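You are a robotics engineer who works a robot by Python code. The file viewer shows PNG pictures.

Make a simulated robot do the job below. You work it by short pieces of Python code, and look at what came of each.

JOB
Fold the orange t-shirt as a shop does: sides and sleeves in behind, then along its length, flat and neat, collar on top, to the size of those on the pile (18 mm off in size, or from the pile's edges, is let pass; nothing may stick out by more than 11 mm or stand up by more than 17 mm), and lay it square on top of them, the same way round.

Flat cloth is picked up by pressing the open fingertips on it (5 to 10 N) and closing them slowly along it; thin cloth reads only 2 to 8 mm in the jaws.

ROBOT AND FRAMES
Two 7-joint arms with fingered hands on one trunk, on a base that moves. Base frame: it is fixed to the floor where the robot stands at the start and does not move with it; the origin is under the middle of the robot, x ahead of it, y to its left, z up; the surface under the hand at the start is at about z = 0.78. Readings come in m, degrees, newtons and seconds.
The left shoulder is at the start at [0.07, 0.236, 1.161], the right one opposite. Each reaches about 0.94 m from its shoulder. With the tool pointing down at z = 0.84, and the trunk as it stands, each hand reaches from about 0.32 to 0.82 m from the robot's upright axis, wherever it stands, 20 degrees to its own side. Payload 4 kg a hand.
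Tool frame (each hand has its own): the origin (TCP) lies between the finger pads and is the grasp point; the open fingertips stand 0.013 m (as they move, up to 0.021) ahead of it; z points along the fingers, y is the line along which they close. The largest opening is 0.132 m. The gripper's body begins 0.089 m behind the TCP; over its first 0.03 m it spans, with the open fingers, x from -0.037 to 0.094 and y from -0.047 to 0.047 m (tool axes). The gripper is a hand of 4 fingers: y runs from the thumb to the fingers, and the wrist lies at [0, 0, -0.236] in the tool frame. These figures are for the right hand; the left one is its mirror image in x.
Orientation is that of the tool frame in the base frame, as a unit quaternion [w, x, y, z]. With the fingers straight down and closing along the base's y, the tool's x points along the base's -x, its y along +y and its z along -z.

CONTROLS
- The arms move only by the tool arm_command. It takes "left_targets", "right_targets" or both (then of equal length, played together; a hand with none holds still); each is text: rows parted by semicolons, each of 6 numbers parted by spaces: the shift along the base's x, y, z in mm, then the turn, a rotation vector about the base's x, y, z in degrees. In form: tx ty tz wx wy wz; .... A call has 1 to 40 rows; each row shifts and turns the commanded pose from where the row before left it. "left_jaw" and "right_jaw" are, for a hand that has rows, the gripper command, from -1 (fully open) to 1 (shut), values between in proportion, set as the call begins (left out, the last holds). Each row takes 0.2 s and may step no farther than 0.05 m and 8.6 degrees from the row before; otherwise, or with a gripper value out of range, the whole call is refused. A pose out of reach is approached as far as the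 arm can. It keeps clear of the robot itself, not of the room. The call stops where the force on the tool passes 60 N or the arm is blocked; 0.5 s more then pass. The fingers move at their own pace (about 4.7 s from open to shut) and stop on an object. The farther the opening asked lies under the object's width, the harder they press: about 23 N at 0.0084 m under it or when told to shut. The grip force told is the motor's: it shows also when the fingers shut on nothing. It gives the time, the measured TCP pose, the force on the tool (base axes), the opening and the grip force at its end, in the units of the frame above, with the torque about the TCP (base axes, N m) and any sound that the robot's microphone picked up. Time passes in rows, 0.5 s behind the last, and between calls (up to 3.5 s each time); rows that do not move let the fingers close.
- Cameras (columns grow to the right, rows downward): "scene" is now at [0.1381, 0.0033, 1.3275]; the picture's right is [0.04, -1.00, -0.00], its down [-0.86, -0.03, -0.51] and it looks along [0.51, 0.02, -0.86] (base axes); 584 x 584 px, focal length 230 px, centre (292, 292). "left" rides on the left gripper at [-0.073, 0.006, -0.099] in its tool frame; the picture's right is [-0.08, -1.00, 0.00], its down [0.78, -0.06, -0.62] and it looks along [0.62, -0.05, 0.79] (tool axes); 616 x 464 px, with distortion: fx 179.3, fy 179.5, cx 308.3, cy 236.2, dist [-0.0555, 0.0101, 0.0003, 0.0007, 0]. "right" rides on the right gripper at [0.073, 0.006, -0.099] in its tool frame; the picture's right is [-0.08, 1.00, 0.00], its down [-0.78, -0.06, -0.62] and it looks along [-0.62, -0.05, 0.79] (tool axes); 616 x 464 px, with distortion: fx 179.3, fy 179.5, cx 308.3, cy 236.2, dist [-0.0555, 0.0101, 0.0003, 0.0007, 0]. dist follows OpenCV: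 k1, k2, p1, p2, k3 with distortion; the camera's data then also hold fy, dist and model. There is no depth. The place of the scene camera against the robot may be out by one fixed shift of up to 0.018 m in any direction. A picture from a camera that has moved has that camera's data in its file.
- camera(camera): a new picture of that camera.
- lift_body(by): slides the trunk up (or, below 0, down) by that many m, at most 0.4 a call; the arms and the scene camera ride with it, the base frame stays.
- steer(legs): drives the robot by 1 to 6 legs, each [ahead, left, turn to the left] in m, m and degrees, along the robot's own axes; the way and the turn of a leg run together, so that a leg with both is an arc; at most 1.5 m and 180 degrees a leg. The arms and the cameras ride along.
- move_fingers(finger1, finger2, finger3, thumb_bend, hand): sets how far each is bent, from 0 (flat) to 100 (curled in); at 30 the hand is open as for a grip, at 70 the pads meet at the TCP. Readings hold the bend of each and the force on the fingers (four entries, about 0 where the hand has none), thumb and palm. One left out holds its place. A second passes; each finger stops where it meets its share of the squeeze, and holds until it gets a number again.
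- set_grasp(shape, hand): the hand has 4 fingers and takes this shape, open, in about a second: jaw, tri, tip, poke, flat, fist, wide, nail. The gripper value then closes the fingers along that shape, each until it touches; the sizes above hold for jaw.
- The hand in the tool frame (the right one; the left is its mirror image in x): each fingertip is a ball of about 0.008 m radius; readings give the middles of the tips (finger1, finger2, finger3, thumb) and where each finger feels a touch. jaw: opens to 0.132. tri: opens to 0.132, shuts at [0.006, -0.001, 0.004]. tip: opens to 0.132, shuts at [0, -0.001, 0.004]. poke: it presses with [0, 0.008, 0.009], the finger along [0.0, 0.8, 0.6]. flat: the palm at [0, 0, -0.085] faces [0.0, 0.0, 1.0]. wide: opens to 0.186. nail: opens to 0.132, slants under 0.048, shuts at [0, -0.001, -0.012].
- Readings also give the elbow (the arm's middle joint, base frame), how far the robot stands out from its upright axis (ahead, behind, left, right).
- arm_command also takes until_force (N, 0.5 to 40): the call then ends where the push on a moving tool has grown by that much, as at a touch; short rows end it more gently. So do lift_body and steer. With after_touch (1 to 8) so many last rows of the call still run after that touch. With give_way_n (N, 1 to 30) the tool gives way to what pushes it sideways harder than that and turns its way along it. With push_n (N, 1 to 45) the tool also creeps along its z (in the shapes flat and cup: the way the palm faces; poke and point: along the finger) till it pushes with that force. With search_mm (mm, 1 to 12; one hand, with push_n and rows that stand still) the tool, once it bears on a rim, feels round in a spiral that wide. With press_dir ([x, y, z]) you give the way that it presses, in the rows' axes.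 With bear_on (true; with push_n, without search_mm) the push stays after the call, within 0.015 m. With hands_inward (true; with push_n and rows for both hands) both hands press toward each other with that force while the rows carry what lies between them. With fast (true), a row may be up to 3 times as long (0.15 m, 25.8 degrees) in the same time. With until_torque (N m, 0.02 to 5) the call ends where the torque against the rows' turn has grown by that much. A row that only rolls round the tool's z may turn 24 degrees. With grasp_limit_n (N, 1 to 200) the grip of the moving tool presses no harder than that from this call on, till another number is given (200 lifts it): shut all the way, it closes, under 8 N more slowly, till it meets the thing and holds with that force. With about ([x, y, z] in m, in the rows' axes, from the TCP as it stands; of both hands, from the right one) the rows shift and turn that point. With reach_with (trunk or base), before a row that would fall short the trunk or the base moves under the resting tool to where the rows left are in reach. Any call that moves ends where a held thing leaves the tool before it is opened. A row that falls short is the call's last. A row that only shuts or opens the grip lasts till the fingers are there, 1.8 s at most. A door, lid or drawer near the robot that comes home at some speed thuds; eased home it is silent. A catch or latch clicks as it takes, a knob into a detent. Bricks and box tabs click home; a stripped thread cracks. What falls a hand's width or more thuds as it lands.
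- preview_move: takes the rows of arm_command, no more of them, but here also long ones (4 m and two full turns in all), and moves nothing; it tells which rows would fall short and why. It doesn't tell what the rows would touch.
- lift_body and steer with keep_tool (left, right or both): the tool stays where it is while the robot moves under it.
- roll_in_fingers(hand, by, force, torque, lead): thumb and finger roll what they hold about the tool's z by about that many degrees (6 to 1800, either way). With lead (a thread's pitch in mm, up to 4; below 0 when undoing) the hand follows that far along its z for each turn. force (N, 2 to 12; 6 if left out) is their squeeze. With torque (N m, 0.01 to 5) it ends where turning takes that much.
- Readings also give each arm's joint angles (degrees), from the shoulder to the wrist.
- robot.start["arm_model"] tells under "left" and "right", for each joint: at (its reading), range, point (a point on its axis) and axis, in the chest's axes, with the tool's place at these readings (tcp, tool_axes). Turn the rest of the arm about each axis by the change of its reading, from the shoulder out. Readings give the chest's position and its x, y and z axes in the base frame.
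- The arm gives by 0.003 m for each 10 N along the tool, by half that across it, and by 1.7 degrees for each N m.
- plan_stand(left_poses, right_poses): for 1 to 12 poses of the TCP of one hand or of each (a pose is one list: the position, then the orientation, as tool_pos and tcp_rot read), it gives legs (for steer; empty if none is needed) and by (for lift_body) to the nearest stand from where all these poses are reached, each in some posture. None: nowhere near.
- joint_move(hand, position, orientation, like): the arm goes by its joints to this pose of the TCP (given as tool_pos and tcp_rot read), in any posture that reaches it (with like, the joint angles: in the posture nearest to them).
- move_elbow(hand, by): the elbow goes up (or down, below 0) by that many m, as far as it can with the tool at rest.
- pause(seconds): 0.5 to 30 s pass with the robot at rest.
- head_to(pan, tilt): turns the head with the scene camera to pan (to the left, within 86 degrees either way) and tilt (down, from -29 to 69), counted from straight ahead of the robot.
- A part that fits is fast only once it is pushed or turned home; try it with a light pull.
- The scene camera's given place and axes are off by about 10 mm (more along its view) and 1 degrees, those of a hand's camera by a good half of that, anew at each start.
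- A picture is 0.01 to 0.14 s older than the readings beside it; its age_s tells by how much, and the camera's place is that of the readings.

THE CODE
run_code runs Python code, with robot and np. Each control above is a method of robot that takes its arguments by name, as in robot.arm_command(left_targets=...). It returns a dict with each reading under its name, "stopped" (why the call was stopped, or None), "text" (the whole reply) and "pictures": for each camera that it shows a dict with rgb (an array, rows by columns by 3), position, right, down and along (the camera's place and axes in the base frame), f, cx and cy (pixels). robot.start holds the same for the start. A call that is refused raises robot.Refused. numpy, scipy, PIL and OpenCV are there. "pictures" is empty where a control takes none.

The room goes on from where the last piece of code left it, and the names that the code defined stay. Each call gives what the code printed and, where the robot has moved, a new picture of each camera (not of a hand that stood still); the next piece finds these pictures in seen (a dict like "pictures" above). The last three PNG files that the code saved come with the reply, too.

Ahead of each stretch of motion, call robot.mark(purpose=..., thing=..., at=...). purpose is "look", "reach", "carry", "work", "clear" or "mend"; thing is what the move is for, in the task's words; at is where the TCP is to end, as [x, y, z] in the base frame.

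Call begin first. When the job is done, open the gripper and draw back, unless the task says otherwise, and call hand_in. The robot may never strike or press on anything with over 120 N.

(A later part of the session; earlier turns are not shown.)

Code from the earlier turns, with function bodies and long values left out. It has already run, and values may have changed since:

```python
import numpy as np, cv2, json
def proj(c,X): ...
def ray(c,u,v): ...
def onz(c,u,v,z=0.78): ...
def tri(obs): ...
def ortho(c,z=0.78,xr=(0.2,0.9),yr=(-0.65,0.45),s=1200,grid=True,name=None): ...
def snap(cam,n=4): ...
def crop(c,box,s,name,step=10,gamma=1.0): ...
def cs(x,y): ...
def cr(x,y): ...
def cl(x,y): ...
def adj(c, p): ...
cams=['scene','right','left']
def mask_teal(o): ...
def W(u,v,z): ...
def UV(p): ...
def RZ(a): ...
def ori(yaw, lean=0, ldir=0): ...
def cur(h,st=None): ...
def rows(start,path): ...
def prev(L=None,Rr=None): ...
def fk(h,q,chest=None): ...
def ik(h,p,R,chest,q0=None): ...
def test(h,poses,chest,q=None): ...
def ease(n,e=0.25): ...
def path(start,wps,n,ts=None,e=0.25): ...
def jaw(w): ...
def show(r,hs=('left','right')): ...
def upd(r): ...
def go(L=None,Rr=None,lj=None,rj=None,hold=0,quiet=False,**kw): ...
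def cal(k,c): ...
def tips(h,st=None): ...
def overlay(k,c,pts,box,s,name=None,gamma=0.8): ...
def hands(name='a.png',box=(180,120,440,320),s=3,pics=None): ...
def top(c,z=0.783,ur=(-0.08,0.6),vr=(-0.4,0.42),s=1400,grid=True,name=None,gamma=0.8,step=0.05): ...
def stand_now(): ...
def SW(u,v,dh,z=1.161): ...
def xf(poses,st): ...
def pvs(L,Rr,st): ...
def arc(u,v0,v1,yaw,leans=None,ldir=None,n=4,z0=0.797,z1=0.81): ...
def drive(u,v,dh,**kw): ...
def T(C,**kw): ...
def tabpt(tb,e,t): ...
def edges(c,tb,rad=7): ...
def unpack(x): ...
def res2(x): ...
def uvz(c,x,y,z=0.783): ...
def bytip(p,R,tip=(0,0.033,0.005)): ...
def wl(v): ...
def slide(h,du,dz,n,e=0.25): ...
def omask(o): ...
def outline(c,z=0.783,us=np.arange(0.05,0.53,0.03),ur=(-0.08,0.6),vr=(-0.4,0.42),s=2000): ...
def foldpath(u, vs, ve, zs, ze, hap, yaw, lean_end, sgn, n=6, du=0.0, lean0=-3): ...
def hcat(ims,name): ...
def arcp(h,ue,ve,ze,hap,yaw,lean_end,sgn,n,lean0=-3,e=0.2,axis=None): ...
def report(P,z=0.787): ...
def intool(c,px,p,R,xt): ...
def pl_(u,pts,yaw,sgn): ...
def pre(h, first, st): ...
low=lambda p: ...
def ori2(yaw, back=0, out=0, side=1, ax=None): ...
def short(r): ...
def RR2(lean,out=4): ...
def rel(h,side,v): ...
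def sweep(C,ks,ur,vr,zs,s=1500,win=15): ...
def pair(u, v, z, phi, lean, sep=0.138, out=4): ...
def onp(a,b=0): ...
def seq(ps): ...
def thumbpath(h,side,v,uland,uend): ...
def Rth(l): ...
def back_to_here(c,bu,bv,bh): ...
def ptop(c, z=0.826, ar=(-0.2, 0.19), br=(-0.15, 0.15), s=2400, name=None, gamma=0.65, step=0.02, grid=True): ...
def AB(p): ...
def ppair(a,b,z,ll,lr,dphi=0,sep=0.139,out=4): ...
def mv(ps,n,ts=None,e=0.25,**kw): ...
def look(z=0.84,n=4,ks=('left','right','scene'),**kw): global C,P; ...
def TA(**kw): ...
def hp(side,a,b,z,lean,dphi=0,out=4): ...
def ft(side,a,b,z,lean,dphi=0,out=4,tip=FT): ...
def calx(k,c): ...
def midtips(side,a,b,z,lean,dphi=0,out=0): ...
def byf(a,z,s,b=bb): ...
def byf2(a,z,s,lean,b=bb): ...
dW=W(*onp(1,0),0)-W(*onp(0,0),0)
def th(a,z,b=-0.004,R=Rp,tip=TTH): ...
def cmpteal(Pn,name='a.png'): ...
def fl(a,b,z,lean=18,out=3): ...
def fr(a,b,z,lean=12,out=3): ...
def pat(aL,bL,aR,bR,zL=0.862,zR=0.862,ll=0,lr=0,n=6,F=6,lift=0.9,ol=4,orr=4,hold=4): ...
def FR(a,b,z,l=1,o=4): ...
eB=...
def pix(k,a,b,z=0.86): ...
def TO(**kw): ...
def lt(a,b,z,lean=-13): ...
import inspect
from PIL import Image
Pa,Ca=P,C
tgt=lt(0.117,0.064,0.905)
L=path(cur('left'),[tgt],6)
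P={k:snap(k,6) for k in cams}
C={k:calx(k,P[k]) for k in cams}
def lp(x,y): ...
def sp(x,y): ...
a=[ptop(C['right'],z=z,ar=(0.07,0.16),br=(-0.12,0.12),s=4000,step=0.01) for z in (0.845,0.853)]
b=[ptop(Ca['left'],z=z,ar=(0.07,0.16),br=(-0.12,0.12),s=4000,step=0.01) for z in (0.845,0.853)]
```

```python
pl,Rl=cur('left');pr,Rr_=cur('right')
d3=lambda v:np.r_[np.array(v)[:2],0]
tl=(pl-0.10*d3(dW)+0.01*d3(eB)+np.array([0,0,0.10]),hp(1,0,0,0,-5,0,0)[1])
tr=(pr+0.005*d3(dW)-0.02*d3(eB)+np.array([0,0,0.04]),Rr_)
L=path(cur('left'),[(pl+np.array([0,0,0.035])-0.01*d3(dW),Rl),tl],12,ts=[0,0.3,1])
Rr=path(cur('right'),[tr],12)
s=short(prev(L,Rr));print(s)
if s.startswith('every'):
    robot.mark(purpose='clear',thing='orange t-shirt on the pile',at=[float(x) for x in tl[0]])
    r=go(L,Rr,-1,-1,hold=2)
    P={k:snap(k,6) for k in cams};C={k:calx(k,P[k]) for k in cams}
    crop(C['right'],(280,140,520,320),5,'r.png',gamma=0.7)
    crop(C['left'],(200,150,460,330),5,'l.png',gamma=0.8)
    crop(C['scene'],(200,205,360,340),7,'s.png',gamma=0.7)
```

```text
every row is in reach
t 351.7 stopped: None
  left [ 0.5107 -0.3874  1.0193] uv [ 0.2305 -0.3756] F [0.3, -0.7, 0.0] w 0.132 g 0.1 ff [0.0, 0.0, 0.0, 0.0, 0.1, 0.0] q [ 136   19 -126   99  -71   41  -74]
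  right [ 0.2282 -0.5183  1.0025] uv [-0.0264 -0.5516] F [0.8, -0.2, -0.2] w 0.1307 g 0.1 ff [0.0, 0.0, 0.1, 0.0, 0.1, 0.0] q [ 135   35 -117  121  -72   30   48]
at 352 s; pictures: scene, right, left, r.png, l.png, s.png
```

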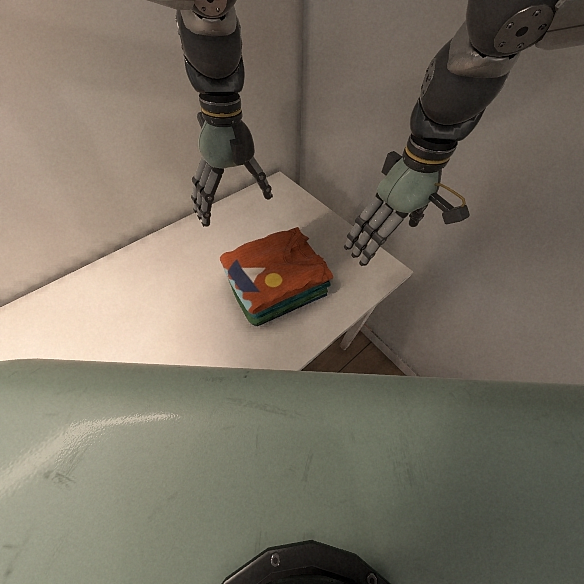

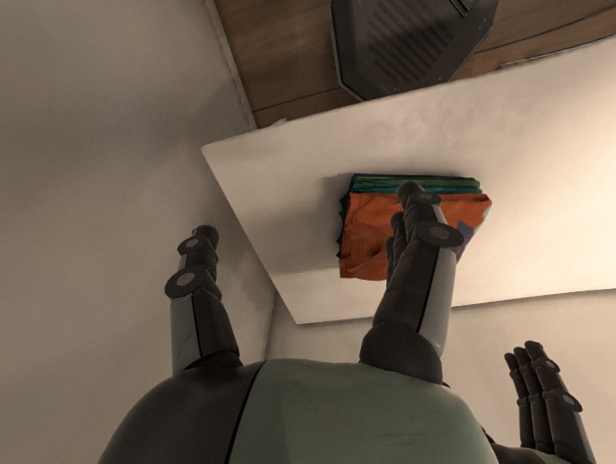

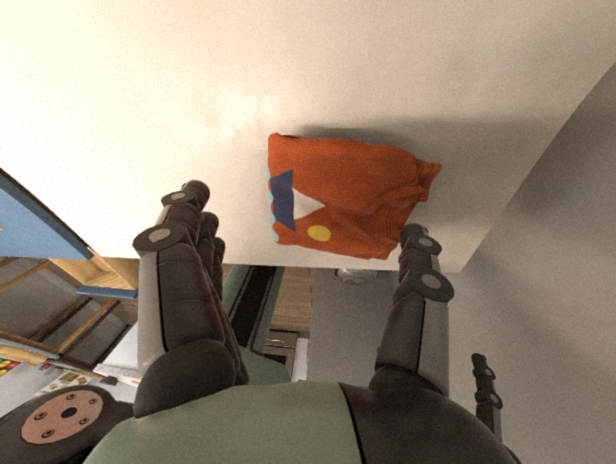

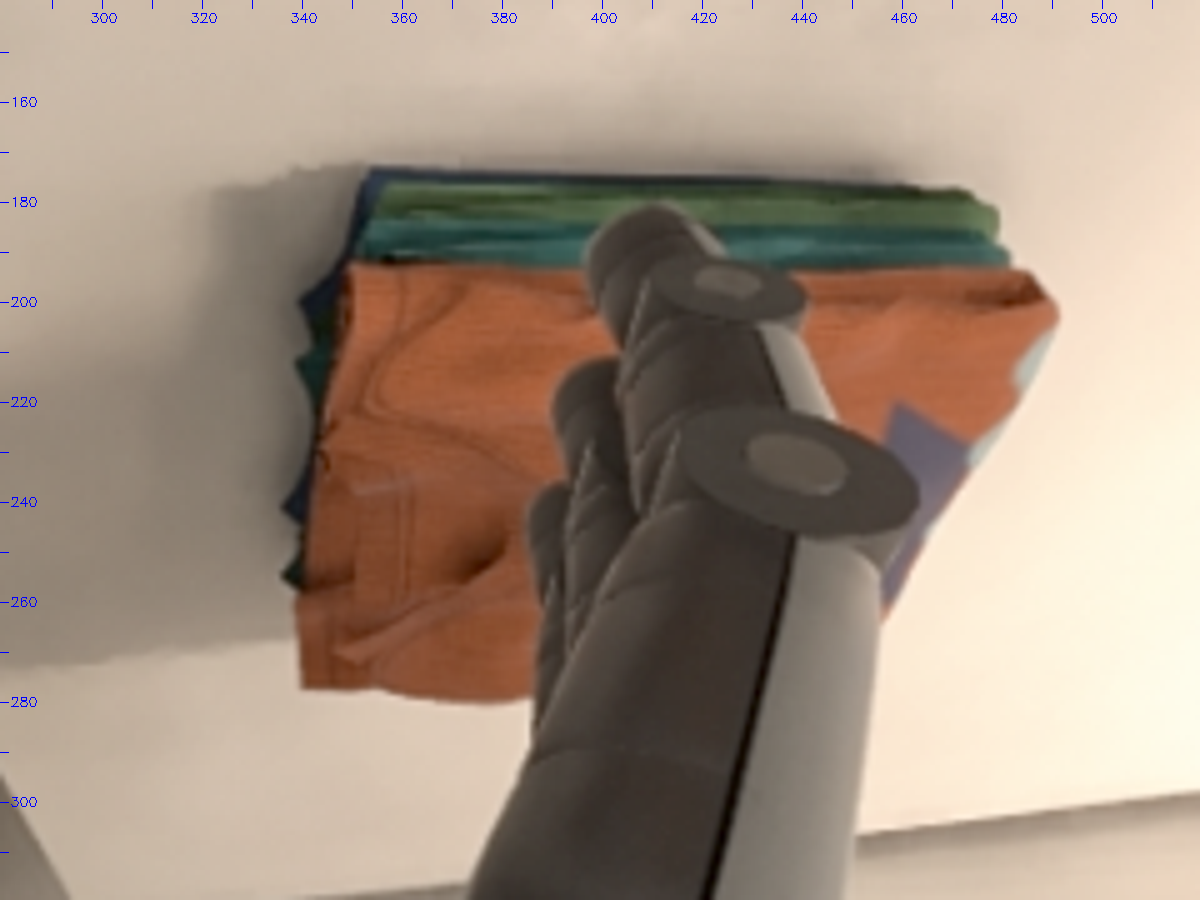

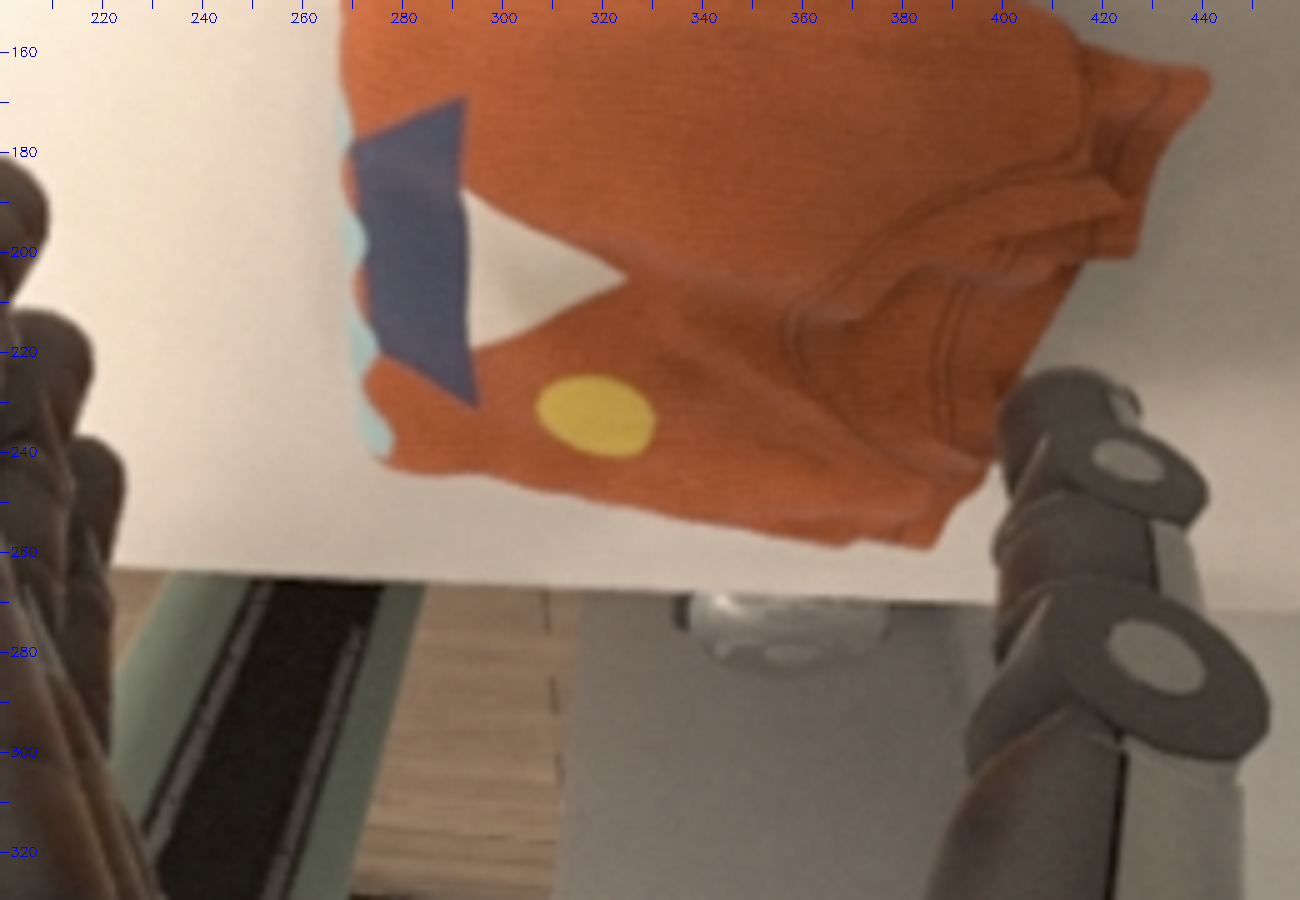

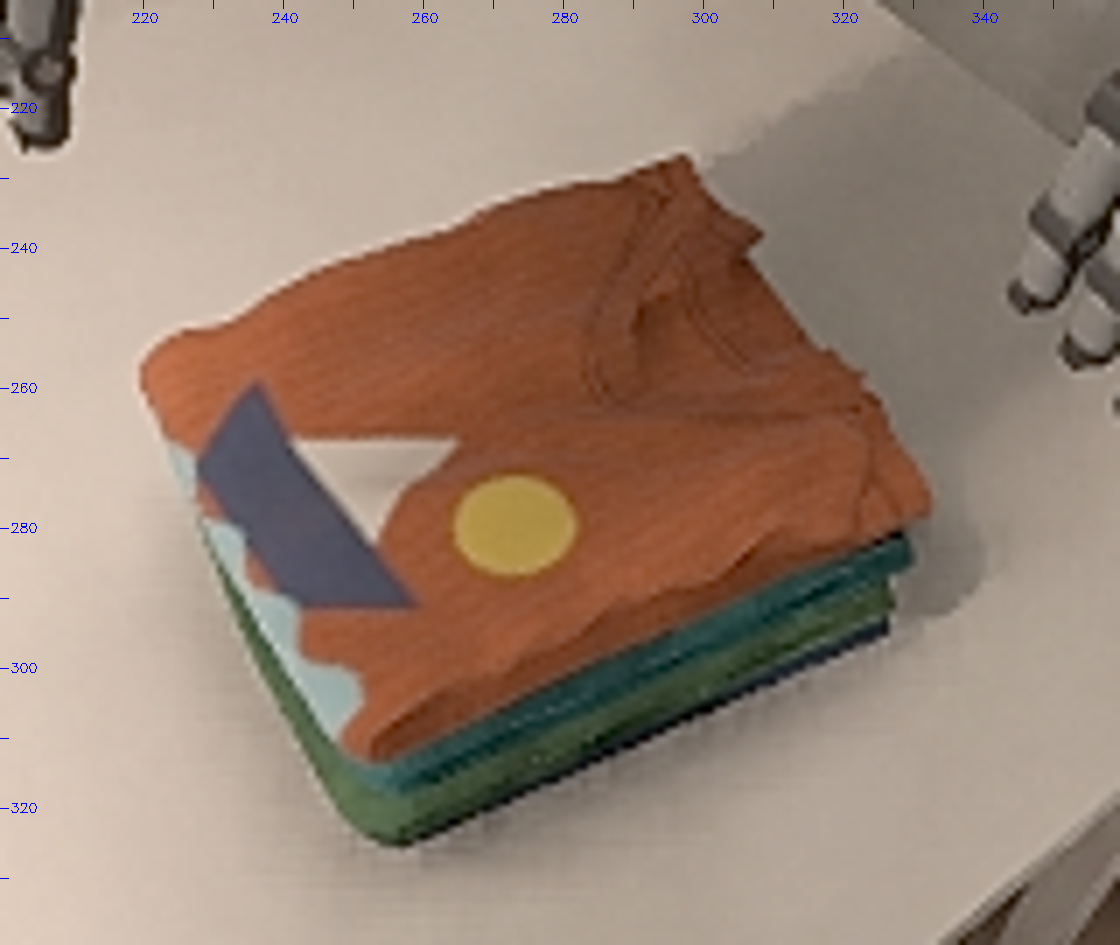

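```python
rp=lambda x,y:(x/5+280-.5,y/5+140-.5)
lp=lambda x,y:(x/5+200-.5,y/5+150-.5)
sp=lambda x,y:(x/7+200-.5,y/7+205-.5)
print('flap near',TA(right=rp(293,597),left=lp(1136,256),scene=sp(764,235)))
print('flap far',TA(right=rp(301,688),left=lp(1211,72),scene=sp(686,155)))
print('hem near',TA(right=rp(349,263),left=lp(932,547),scene=sp(932,516)))
print('collar far',TA(right=rp(332,654),left=lp(1126,207)))
print('boat near',TA(right=rp(898,402),left=lp(477,408),scene=sp(418,606)))
print('boat far',TA(left=lp(466,96),scene=sp(257,381)))
print('sail tip',TA(left=lp(627,277),scene=sp(462,440)))
print('near fold corner',TA(right=rp(1057,312),left=lp(378,460),scene=sp(345,740)))
ptop(C['left'],z=0.856,name='a.png');ptop(C['right'],z=0.848,name='b.png')
```

```text
flap near (array([0.1368, 0.0341, 0.8524]), [array([-1.,  1.]), array([-1.2,  0.4]), array([-0.2,  0.4])])
flap far (array([0.1323, 0.0892, 0.8528]), [array([-1. ,  0.3]), array([-0.5,  1. ]), array([-0.8,  0.3])])
hem near (array([ 0.1209, -0.105 ,  0.8442]), [array([-1.3,  1. ]), array([-2. , -0.1]), array([ 0.6, -0.3])])
collar far (array([0.1203, 0.054 , 0.864 ]), [array([-0.2,  0.2]), array([-0.5,  0.1])])
boat near (array([-0.0625, -0.0512,  0.8607]), [array([-1.1,  0.9]), array([0.3, 0.7]), array([-0.6,  0.7])])
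boat far (array([-0.0685,  0.0631,  0.8666]), [array([0.6, 0.2]), array([-0.3,  0.1])])
sail tip (array([-0.0152,  0.0071,  0.8561]), [array([1. , 0.3]), array([-0.6,  0.3])])
near fold corner (array([-0.1027, -0.0823,  0.8588]), [array([-0.3,  0.2]), array([-0.8, -0. ]), array([ 0.6, -0. ])])
at 352 s; pictures: a.png, b.png
```

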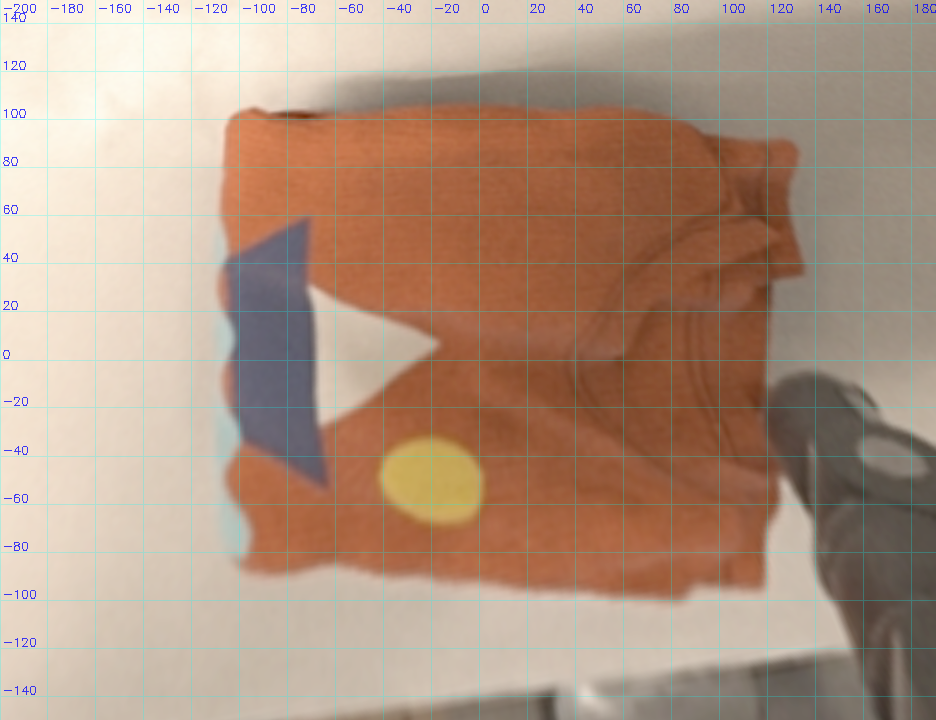

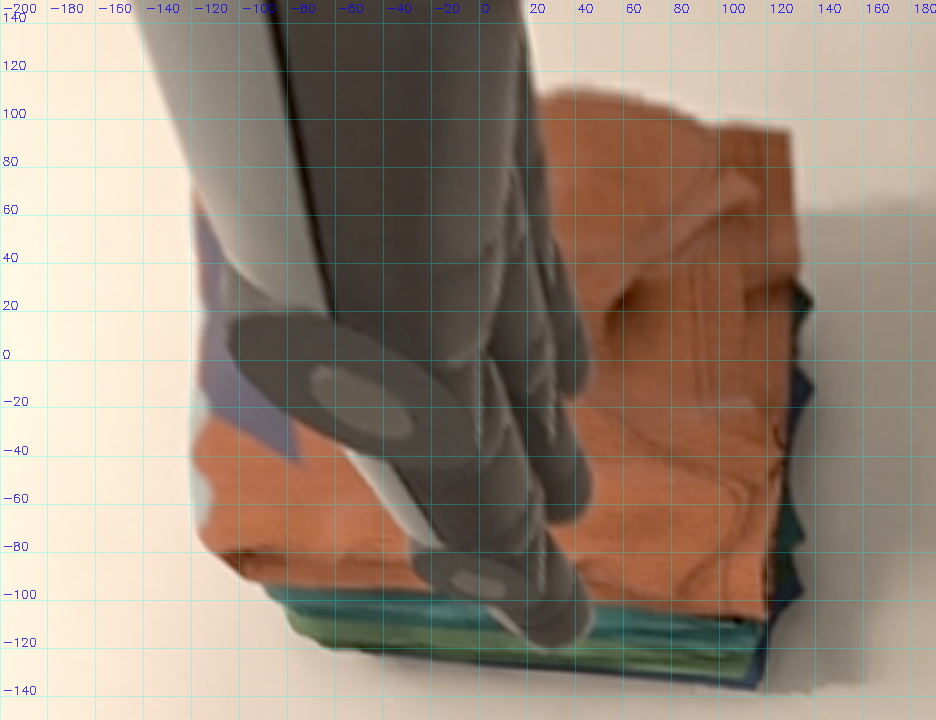

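Request:
hand_in()

```text
Handed in.
```

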